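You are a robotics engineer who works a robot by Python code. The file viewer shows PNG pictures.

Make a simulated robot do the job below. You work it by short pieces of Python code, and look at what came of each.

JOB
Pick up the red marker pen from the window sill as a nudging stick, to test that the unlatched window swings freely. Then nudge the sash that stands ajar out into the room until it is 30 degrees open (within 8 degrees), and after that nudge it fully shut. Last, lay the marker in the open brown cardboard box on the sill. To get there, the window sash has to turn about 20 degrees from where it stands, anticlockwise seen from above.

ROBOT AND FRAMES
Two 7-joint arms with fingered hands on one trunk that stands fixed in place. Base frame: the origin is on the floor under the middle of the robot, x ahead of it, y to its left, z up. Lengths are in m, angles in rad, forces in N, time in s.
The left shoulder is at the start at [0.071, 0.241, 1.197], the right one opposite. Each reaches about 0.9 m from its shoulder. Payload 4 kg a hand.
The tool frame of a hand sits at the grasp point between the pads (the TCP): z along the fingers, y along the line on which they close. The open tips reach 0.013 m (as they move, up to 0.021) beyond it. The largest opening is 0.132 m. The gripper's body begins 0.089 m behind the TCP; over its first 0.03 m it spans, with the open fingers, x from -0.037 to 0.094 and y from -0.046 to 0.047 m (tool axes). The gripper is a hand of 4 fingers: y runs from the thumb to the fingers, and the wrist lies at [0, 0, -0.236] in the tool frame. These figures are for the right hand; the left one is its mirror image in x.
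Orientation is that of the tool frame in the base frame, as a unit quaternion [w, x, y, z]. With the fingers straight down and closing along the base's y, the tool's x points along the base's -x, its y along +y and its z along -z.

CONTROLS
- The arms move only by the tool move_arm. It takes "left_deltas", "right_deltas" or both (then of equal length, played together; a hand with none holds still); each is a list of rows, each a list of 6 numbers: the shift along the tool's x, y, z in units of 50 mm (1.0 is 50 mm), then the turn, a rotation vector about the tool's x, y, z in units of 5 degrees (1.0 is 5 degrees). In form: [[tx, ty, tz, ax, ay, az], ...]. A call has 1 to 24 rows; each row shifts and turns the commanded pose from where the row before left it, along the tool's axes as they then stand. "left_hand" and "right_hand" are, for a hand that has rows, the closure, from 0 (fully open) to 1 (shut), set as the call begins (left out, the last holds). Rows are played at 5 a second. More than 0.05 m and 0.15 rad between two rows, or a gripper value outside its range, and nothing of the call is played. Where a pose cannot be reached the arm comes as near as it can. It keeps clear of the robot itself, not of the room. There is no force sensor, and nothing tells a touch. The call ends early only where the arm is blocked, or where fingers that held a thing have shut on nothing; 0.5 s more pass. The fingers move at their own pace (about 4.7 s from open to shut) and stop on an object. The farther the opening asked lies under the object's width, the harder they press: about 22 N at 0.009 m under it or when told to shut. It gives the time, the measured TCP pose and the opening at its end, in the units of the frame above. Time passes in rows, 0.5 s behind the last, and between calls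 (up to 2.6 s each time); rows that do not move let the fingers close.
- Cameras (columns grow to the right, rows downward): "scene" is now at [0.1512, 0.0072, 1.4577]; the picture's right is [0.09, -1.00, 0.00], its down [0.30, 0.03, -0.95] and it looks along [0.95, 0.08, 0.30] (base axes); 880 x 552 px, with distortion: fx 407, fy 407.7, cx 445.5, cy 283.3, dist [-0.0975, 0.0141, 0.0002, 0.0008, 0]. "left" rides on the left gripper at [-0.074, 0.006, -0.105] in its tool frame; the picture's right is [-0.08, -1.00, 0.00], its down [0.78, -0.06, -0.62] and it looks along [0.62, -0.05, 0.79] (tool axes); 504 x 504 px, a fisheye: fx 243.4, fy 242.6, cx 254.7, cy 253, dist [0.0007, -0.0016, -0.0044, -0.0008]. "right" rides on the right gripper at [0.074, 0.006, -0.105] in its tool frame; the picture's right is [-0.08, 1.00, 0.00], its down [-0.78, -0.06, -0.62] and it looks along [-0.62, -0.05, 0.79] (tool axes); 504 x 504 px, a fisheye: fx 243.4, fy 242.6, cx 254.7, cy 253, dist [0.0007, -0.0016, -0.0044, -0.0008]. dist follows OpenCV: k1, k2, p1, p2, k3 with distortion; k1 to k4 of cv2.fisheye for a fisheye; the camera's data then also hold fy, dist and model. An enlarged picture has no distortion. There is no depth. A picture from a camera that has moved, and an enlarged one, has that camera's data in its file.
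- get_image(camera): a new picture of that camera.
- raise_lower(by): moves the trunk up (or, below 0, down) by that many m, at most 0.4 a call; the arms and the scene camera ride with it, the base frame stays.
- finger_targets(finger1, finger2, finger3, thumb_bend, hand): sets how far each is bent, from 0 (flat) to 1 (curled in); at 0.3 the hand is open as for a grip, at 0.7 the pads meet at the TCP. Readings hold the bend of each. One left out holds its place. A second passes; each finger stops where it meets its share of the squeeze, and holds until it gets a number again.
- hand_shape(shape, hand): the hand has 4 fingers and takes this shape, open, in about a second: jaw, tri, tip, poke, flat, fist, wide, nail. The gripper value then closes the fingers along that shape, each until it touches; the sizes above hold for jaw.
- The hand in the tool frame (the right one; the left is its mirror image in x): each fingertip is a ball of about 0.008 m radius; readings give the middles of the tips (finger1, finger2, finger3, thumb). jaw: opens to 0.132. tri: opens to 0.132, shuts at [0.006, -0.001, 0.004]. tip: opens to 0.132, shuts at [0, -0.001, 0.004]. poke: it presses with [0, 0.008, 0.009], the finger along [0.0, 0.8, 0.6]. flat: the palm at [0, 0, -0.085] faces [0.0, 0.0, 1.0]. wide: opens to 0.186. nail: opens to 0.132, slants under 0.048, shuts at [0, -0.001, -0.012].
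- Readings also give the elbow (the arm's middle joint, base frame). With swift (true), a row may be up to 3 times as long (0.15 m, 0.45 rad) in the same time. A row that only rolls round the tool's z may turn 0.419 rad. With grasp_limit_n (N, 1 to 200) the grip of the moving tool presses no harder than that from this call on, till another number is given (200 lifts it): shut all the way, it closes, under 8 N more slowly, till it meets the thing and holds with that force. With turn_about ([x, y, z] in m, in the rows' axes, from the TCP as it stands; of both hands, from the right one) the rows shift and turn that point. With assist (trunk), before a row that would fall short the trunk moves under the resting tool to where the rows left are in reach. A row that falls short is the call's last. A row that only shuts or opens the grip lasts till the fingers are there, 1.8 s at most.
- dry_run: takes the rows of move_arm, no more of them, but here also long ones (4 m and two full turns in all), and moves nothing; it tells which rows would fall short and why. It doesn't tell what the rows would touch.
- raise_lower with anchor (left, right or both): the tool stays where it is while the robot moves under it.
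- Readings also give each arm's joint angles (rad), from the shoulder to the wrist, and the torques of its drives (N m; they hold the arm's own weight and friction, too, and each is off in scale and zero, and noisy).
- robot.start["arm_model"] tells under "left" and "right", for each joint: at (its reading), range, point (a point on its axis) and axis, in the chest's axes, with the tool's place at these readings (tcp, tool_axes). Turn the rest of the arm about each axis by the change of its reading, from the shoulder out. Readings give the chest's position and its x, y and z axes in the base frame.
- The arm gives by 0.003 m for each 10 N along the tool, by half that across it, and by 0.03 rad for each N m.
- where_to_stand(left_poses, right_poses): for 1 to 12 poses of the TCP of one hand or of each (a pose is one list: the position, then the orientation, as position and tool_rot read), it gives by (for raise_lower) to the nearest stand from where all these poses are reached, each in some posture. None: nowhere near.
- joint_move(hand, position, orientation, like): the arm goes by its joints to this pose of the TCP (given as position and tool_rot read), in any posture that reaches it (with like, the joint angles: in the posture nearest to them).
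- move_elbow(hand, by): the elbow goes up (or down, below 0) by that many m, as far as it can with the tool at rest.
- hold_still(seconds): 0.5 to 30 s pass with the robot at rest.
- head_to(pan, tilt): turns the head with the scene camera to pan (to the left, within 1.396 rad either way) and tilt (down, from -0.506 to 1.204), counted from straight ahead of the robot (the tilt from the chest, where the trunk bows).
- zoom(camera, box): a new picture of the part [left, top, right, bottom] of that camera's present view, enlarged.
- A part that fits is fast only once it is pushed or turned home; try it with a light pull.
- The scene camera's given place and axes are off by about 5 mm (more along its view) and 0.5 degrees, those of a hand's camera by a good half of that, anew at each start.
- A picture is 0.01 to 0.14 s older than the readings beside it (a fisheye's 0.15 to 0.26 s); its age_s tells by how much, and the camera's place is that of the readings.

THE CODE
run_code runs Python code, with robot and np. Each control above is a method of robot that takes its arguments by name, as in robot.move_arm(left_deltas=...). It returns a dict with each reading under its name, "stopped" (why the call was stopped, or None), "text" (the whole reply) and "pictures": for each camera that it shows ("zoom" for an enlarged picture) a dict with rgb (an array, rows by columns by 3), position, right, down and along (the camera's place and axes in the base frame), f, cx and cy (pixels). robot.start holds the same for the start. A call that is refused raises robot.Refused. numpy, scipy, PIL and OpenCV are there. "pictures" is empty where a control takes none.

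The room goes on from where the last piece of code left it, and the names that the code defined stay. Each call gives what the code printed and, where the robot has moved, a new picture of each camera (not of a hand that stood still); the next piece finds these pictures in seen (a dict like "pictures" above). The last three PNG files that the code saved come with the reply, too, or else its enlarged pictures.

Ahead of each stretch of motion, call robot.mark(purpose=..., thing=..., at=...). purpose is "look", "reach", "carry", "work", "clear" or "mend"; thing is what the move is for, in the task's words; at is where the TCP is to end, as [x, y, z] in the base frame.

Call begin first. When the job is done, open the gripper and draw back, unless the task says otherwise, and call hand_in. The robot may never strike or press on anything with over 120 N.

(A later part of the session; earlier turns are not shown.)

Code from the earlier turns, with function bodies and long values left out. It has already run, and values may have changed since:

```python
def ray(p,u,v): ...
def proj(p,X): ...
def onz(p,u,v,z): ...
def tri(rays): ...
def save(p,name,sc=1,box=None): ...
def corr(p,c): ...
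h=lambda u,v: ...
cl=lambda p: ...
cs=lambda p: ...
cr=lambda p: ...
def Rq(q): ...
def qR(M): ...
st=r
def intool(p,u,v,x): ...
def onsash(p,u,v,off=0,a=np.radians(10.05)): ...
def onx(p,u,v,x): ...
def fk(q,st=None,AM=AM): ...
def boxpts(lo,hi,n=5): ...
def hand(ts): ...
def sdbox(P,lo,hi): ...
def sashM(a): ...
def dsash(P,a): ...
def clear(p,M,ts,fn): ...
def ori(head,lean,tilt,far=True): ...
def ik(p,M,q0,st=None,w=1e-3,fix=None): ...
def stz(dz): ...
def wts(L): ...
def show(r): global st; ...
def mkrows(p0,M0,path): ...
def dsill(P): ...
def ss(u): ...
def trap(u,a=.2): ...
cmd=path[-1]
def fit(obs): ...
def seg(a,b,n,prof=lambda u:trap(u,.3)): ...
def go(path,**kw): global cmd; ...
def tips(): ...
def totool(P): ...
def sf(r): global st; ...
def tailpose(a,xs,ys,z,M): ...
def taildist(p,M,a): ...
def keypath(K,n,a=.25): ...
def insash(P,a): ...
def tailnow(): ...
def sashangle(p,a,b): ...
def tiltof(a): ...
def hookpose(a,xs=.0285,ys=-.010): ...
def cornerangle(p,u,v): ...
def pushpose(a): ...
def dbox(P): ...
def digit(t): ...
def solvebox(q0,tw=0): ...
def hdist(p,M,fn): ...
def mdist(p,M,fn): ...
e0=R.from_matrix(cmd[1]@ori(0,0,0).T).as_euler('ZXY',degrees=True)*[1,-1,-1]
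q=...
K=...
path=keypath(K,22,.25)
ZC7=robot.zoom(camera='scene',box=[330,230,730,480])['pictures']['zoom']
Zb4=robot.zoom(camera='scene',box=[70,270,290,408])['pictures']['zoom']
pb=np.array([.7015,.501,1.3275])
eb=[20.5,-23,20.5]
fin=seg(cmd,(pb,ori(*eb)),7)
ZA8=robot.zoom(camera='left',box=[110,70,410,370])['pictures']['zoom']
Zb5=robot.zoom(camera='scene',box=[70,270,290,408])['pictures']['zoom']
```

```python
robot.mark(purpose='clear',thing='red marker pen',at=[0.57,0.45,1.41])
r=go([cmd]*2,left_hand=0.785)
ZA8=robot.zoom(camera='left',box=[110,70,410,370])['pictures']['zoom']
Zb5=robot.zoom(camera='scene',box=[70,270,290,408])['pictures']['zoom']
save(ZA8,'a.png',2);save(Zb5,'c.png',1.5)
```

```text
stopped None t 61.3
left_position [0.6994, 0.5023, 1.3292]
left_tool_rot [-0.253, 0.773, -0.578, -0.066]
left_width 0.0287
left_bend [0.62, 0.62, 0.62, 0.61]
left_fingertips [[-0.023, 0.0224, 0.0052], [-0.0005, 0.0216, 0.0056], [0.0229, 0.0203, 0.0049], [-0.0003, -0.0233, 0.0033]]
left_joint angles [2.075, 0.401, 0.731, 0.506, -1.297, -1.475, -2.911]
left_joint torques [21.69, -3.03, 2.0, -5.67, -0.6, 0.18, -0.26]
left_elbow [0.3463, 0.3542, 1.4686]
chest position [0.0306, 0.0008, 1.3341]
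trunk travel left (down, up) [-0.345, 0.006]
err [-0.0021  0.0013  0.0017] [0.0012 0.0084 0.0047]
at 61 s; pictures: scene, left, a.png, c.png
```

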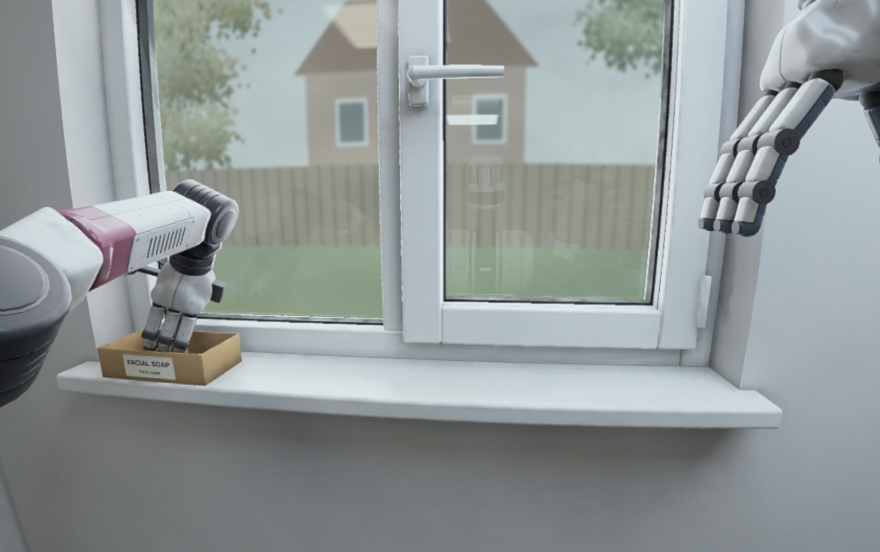

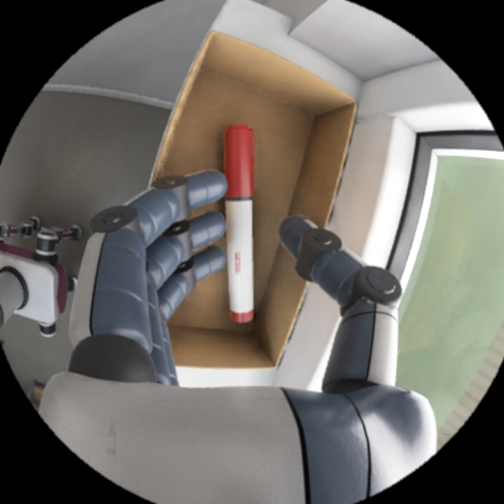

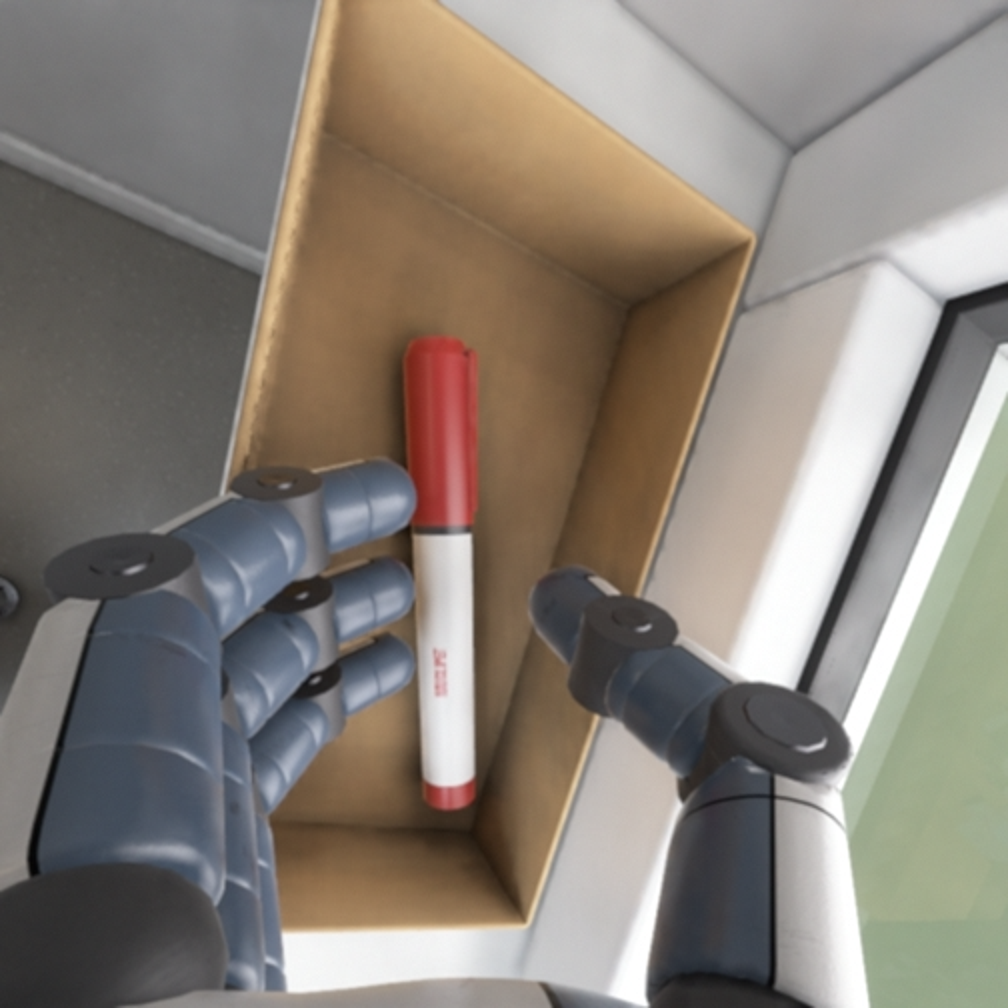

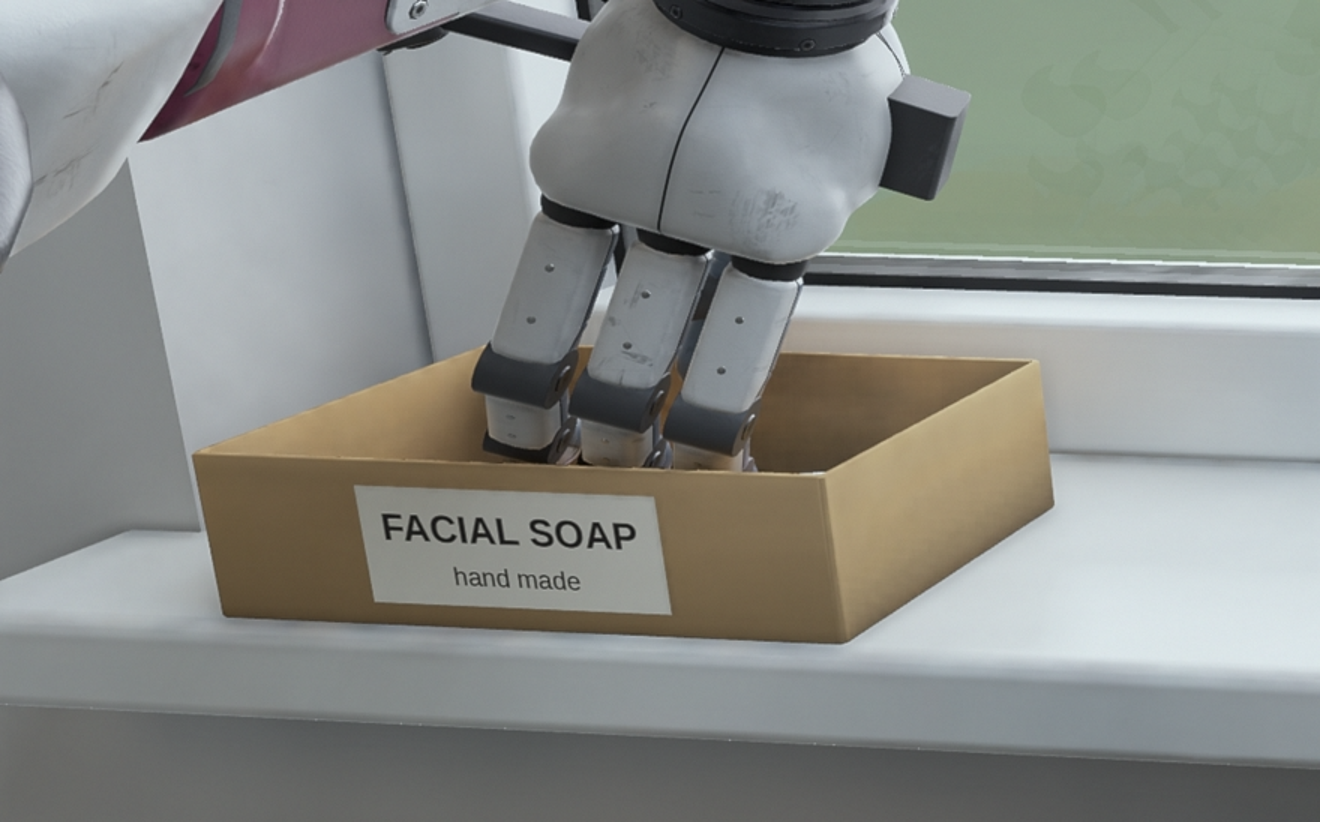

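```python
K=[[0,*cmd[0],*eb],[.3,.692,.498,1.378,23,-13,28],[.55,.655,.478,1.412,25,-7,26],[1,.55,.42,1.425,27,0,18]]
path=keypath(K,18,.25);q=np.array(st['left_joint angles'])
for p,M in path:
    q,e=ik(p,M,q,st);print(p,hdist(p,M,dbox),q,round(e,4))
d=robot.dry_run(left_deltas=mkrows(*cmd,path));assert 'every row is in reach' in d['text'],d['text']
assert min(hdist(p,M,dbox) for p,M in path)>.001 and min(hdist(p,M,dbox) for p,M in path[7:])>.04
robot.mark(purpose='clear',thing='red marker pen',at=[.55,.42,1.425])
r=go(path[:8]);r=go(path[8:],left_hand=0.0)
ZA8=robot.zoom(camera='left',box=[270,40,480,250])['pictures']['zoom']
ZC7=robot.zoom(camera='scene',box=[330,230,730,480])['pictures']['zoom']
save(ZA8,'a.png',2);save(ZC7,'b.png',1.5)
```

```text
[0.7015 0.501  1.329 ] 0.0019 [ 2.0936  0.4167  0.7295  0.5553 -1.302  -1.4564 -2.88  ] 0.0
[0.7014 0.501  1.3336] 0.0038 [ 2.117   0.4354  0.7314  0.5952 -1.3041 -1.4401 -2.859 ] 0.0
[0.7008 0.5008 1.341 ] 0.0078 [ 2.1519  0.4632  0.7348  0.6522 -1.3076 -1.4161 -2.828 ] 0.0
[0.6993 0.5004 1.351 ] 0.0127 [ 2.1936  0.4959  0.7397  0.7148 -1.3111 -1.3899 -2.7921] 0.0
[0.6967 0.4995 1.363 ] 0.0201 [ 2.2348  0.5267  0.7468  0.7667 -1.3108 -1.3707 -2.7592] 0.0
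[0.6932 0.4984 1.3746] 0.0278 [ 2.2638  0.5453  0.7566  0.7872 -1.3017 -1.3695 -2.7417] 0.0
[0.6877 0.496  1.3862] 0.0373 [ 2.2862  0.5543  0.768   0.7879 -1.2846 -1.3882 -2.7338] 0.0
[0.6772 0.4904 1.3982] 0.0466 [ 2.3229  0.5692  0.7753  0.8172 -1.2691 -1.4158 -2.7087] 0.0
[0.6641 0.483  1.408 ] 0.0536 [ 2.3664  0.5901  0.7793  0.8686 -1.2559 -1.4431 -2.6711] 0.0
[0.6507 0.4756 1.4132] 0.059 [ 2.4087  0.6166  0.7806  0.934  -1.2459 -1.4626 -2.6269] 0.0
[0.6364 0.4678 1.4166] 0.0651 [ 2.4502  0.6443  0.7814  1.0021 -1.235  -1.4816 -2.5813] 0.0
[0.6207 0.4592 1.4196] 0.0736 [ 2.4921  0.672   0.7824  1.0707 -1.2218 -1.5033 -2.5353] 0.0
[0.6037 0.4498 1.422 ] 0.0838 [ 2.5342  0.6997  0.7836  1.14   -1.2059 -1.5273 -2.4887] 0.0
[0.5859 0.4399 1.4237] 0.0954 [ 2.5751  0.7269  0.7856  1.2082 -1.1882 -1.5529 -2.4426] 0.0
[0.5707 0.4315 1.4246] 0.1036 [ 2.608   0.7485  0.787   1.2635 -1.1716 -1.5742 -2.4051] 0.0
[0.5594 0.4252 1.4249] 0.1098 [ 2.6314  0.7638  0.788   1.3035 -1.1585 -1.5899 -2.3779] 0.0
[0.5524 0.4213 1.425 ] 0.114 [ 2.6454  0.773   0.7887  1.3276 -1.1501 -1.5995 -2.3614] 0.0
[0.55  0.42  1.425] 0.1154 [ 2.6501  0.776   0.7889  1.3357 -1.1473 -1.6027 -2.3558] 0.0
stopped None t 63.4
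left_position [0.6763, 0.4915, 1.3987]
left_tool_rot [-0.243, 0.801, -0.544, 0.059]
left_width 0.0287
left_bend [0.62, 0.62, 0.62, 0.61]
left_fingertips [[-0.023, 0.0224, 0.0052], [-0.0005, 0.0216, 0.0056], [0.0227, 0.0228, 0.0045], [-0.0003, -0.0233, 0.0033]]
left_joint angles [2.314, 0.572, 0.798, 0.805, -1.286, -1.428, -2.716]
left_joint torques [18.64, -5.98, 3.87, -4.84, -0.4, 0.27, -0.17]
left_elbow [0.2861, 0.4075, 1.5198]
chest position [0.0307, 0.0008, 1.3341]
trunk travel left (down, up) [-0.345, 0.006]
err [-0.0009  0.0011  0.0005] [ 0.0016 -0.0006 -0.0012]
stopped None t 65.7
left_position [0.5482, 0.4208, 1.4264]
left_tool_rot [-0.134, 0.842, -0.516, 0.08]
left_width 0.131
left_bend [0.3, 0.3, 0.29, 0.3]
left_fingertips [[-0.0236, 0.0746, 0.0041], [0.0004, 0.0737, 0.0062], [0.0229, 0.0737, 0.0048], [0.0003, -0.0749, 0.0032]]
left_joint angles [2.641, 0.78, 0.808, 1.325, -1.159, -1.618, -2.361]
left_joint torques [13.72, -8.12, 5.31, -5.23, -0.24, 0.05, -0.25]
left_elbow [0.1913, 0.4657, 1.5508]
chest position [0.0305, 0.0008, 1.3337]
trunk travel left (down, up) [-0.345, 0.006]
err [-0.0018  0.0008  0.0014] [0.0029 0.0022 0.0005]
at 66 s; pictures: scene, left, a.png, b.png
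```

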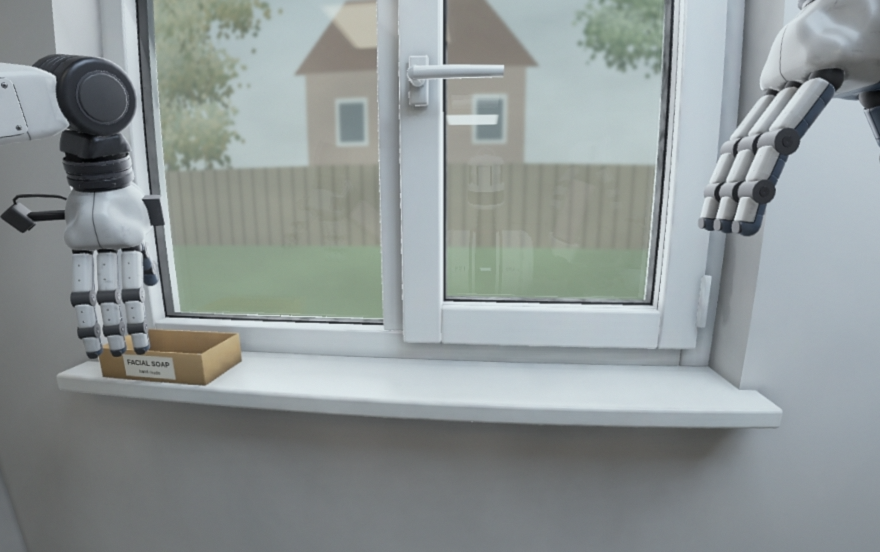

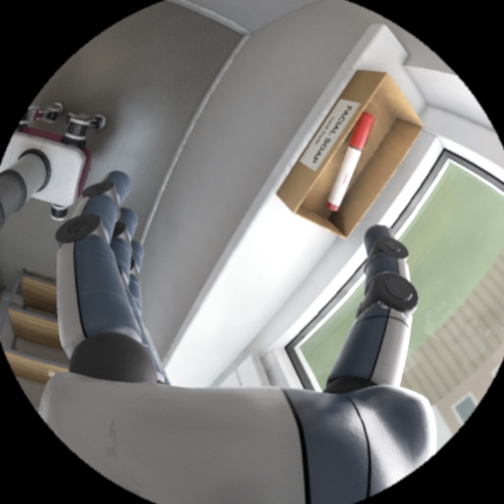

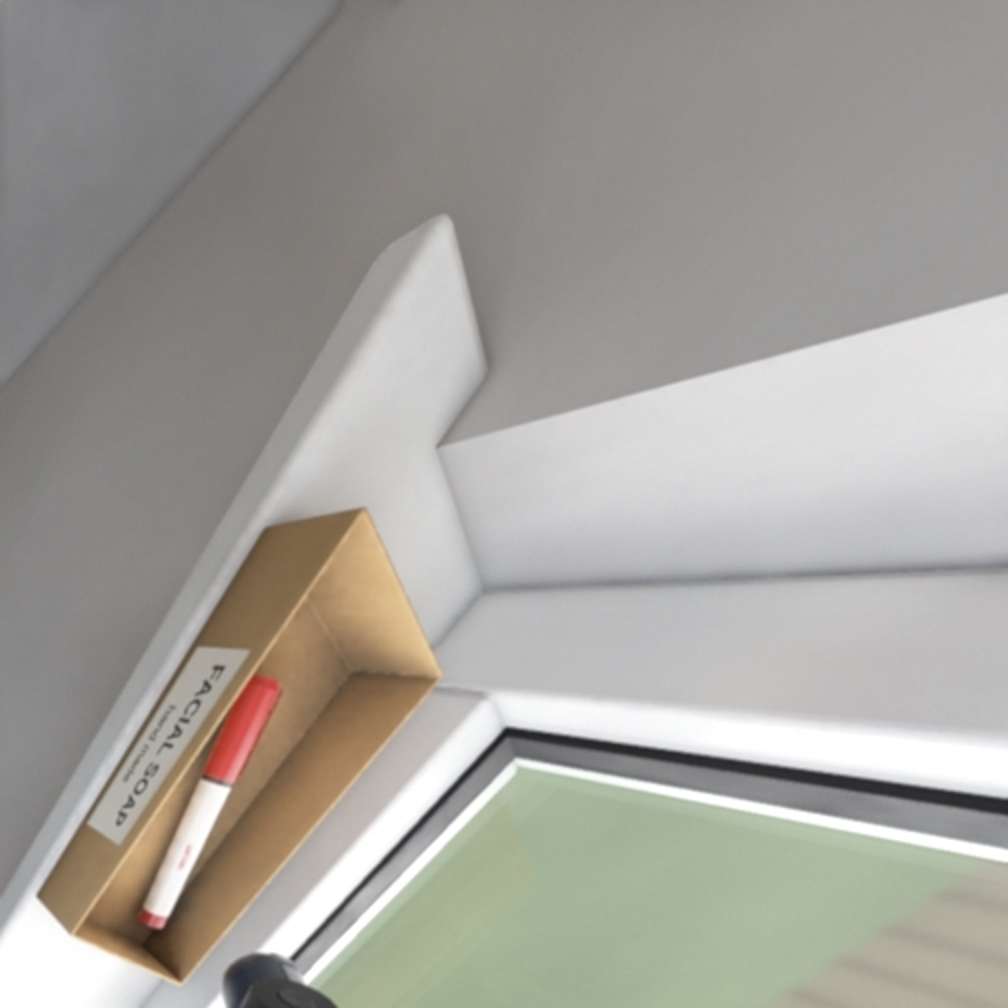

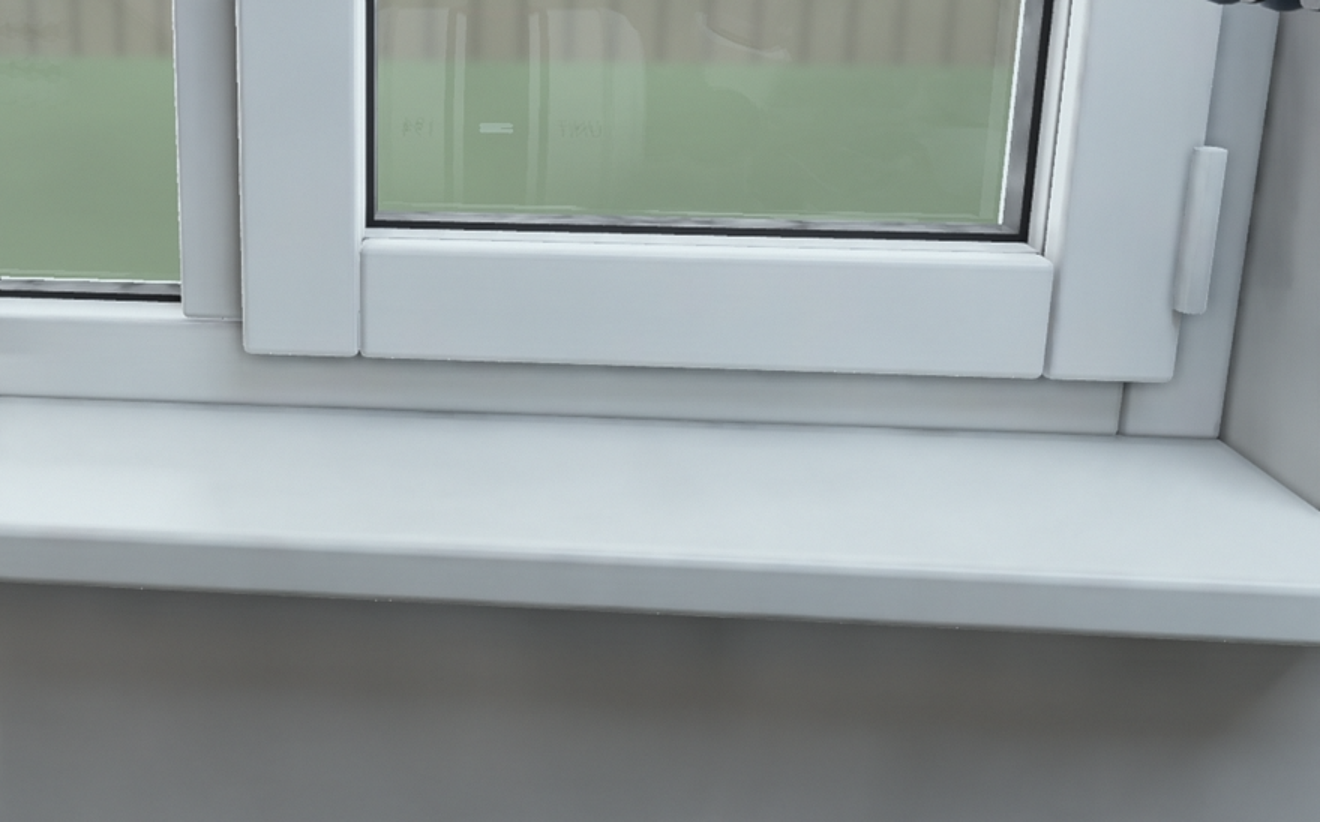

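Request:
hand_in()

```text
Handed in.
```

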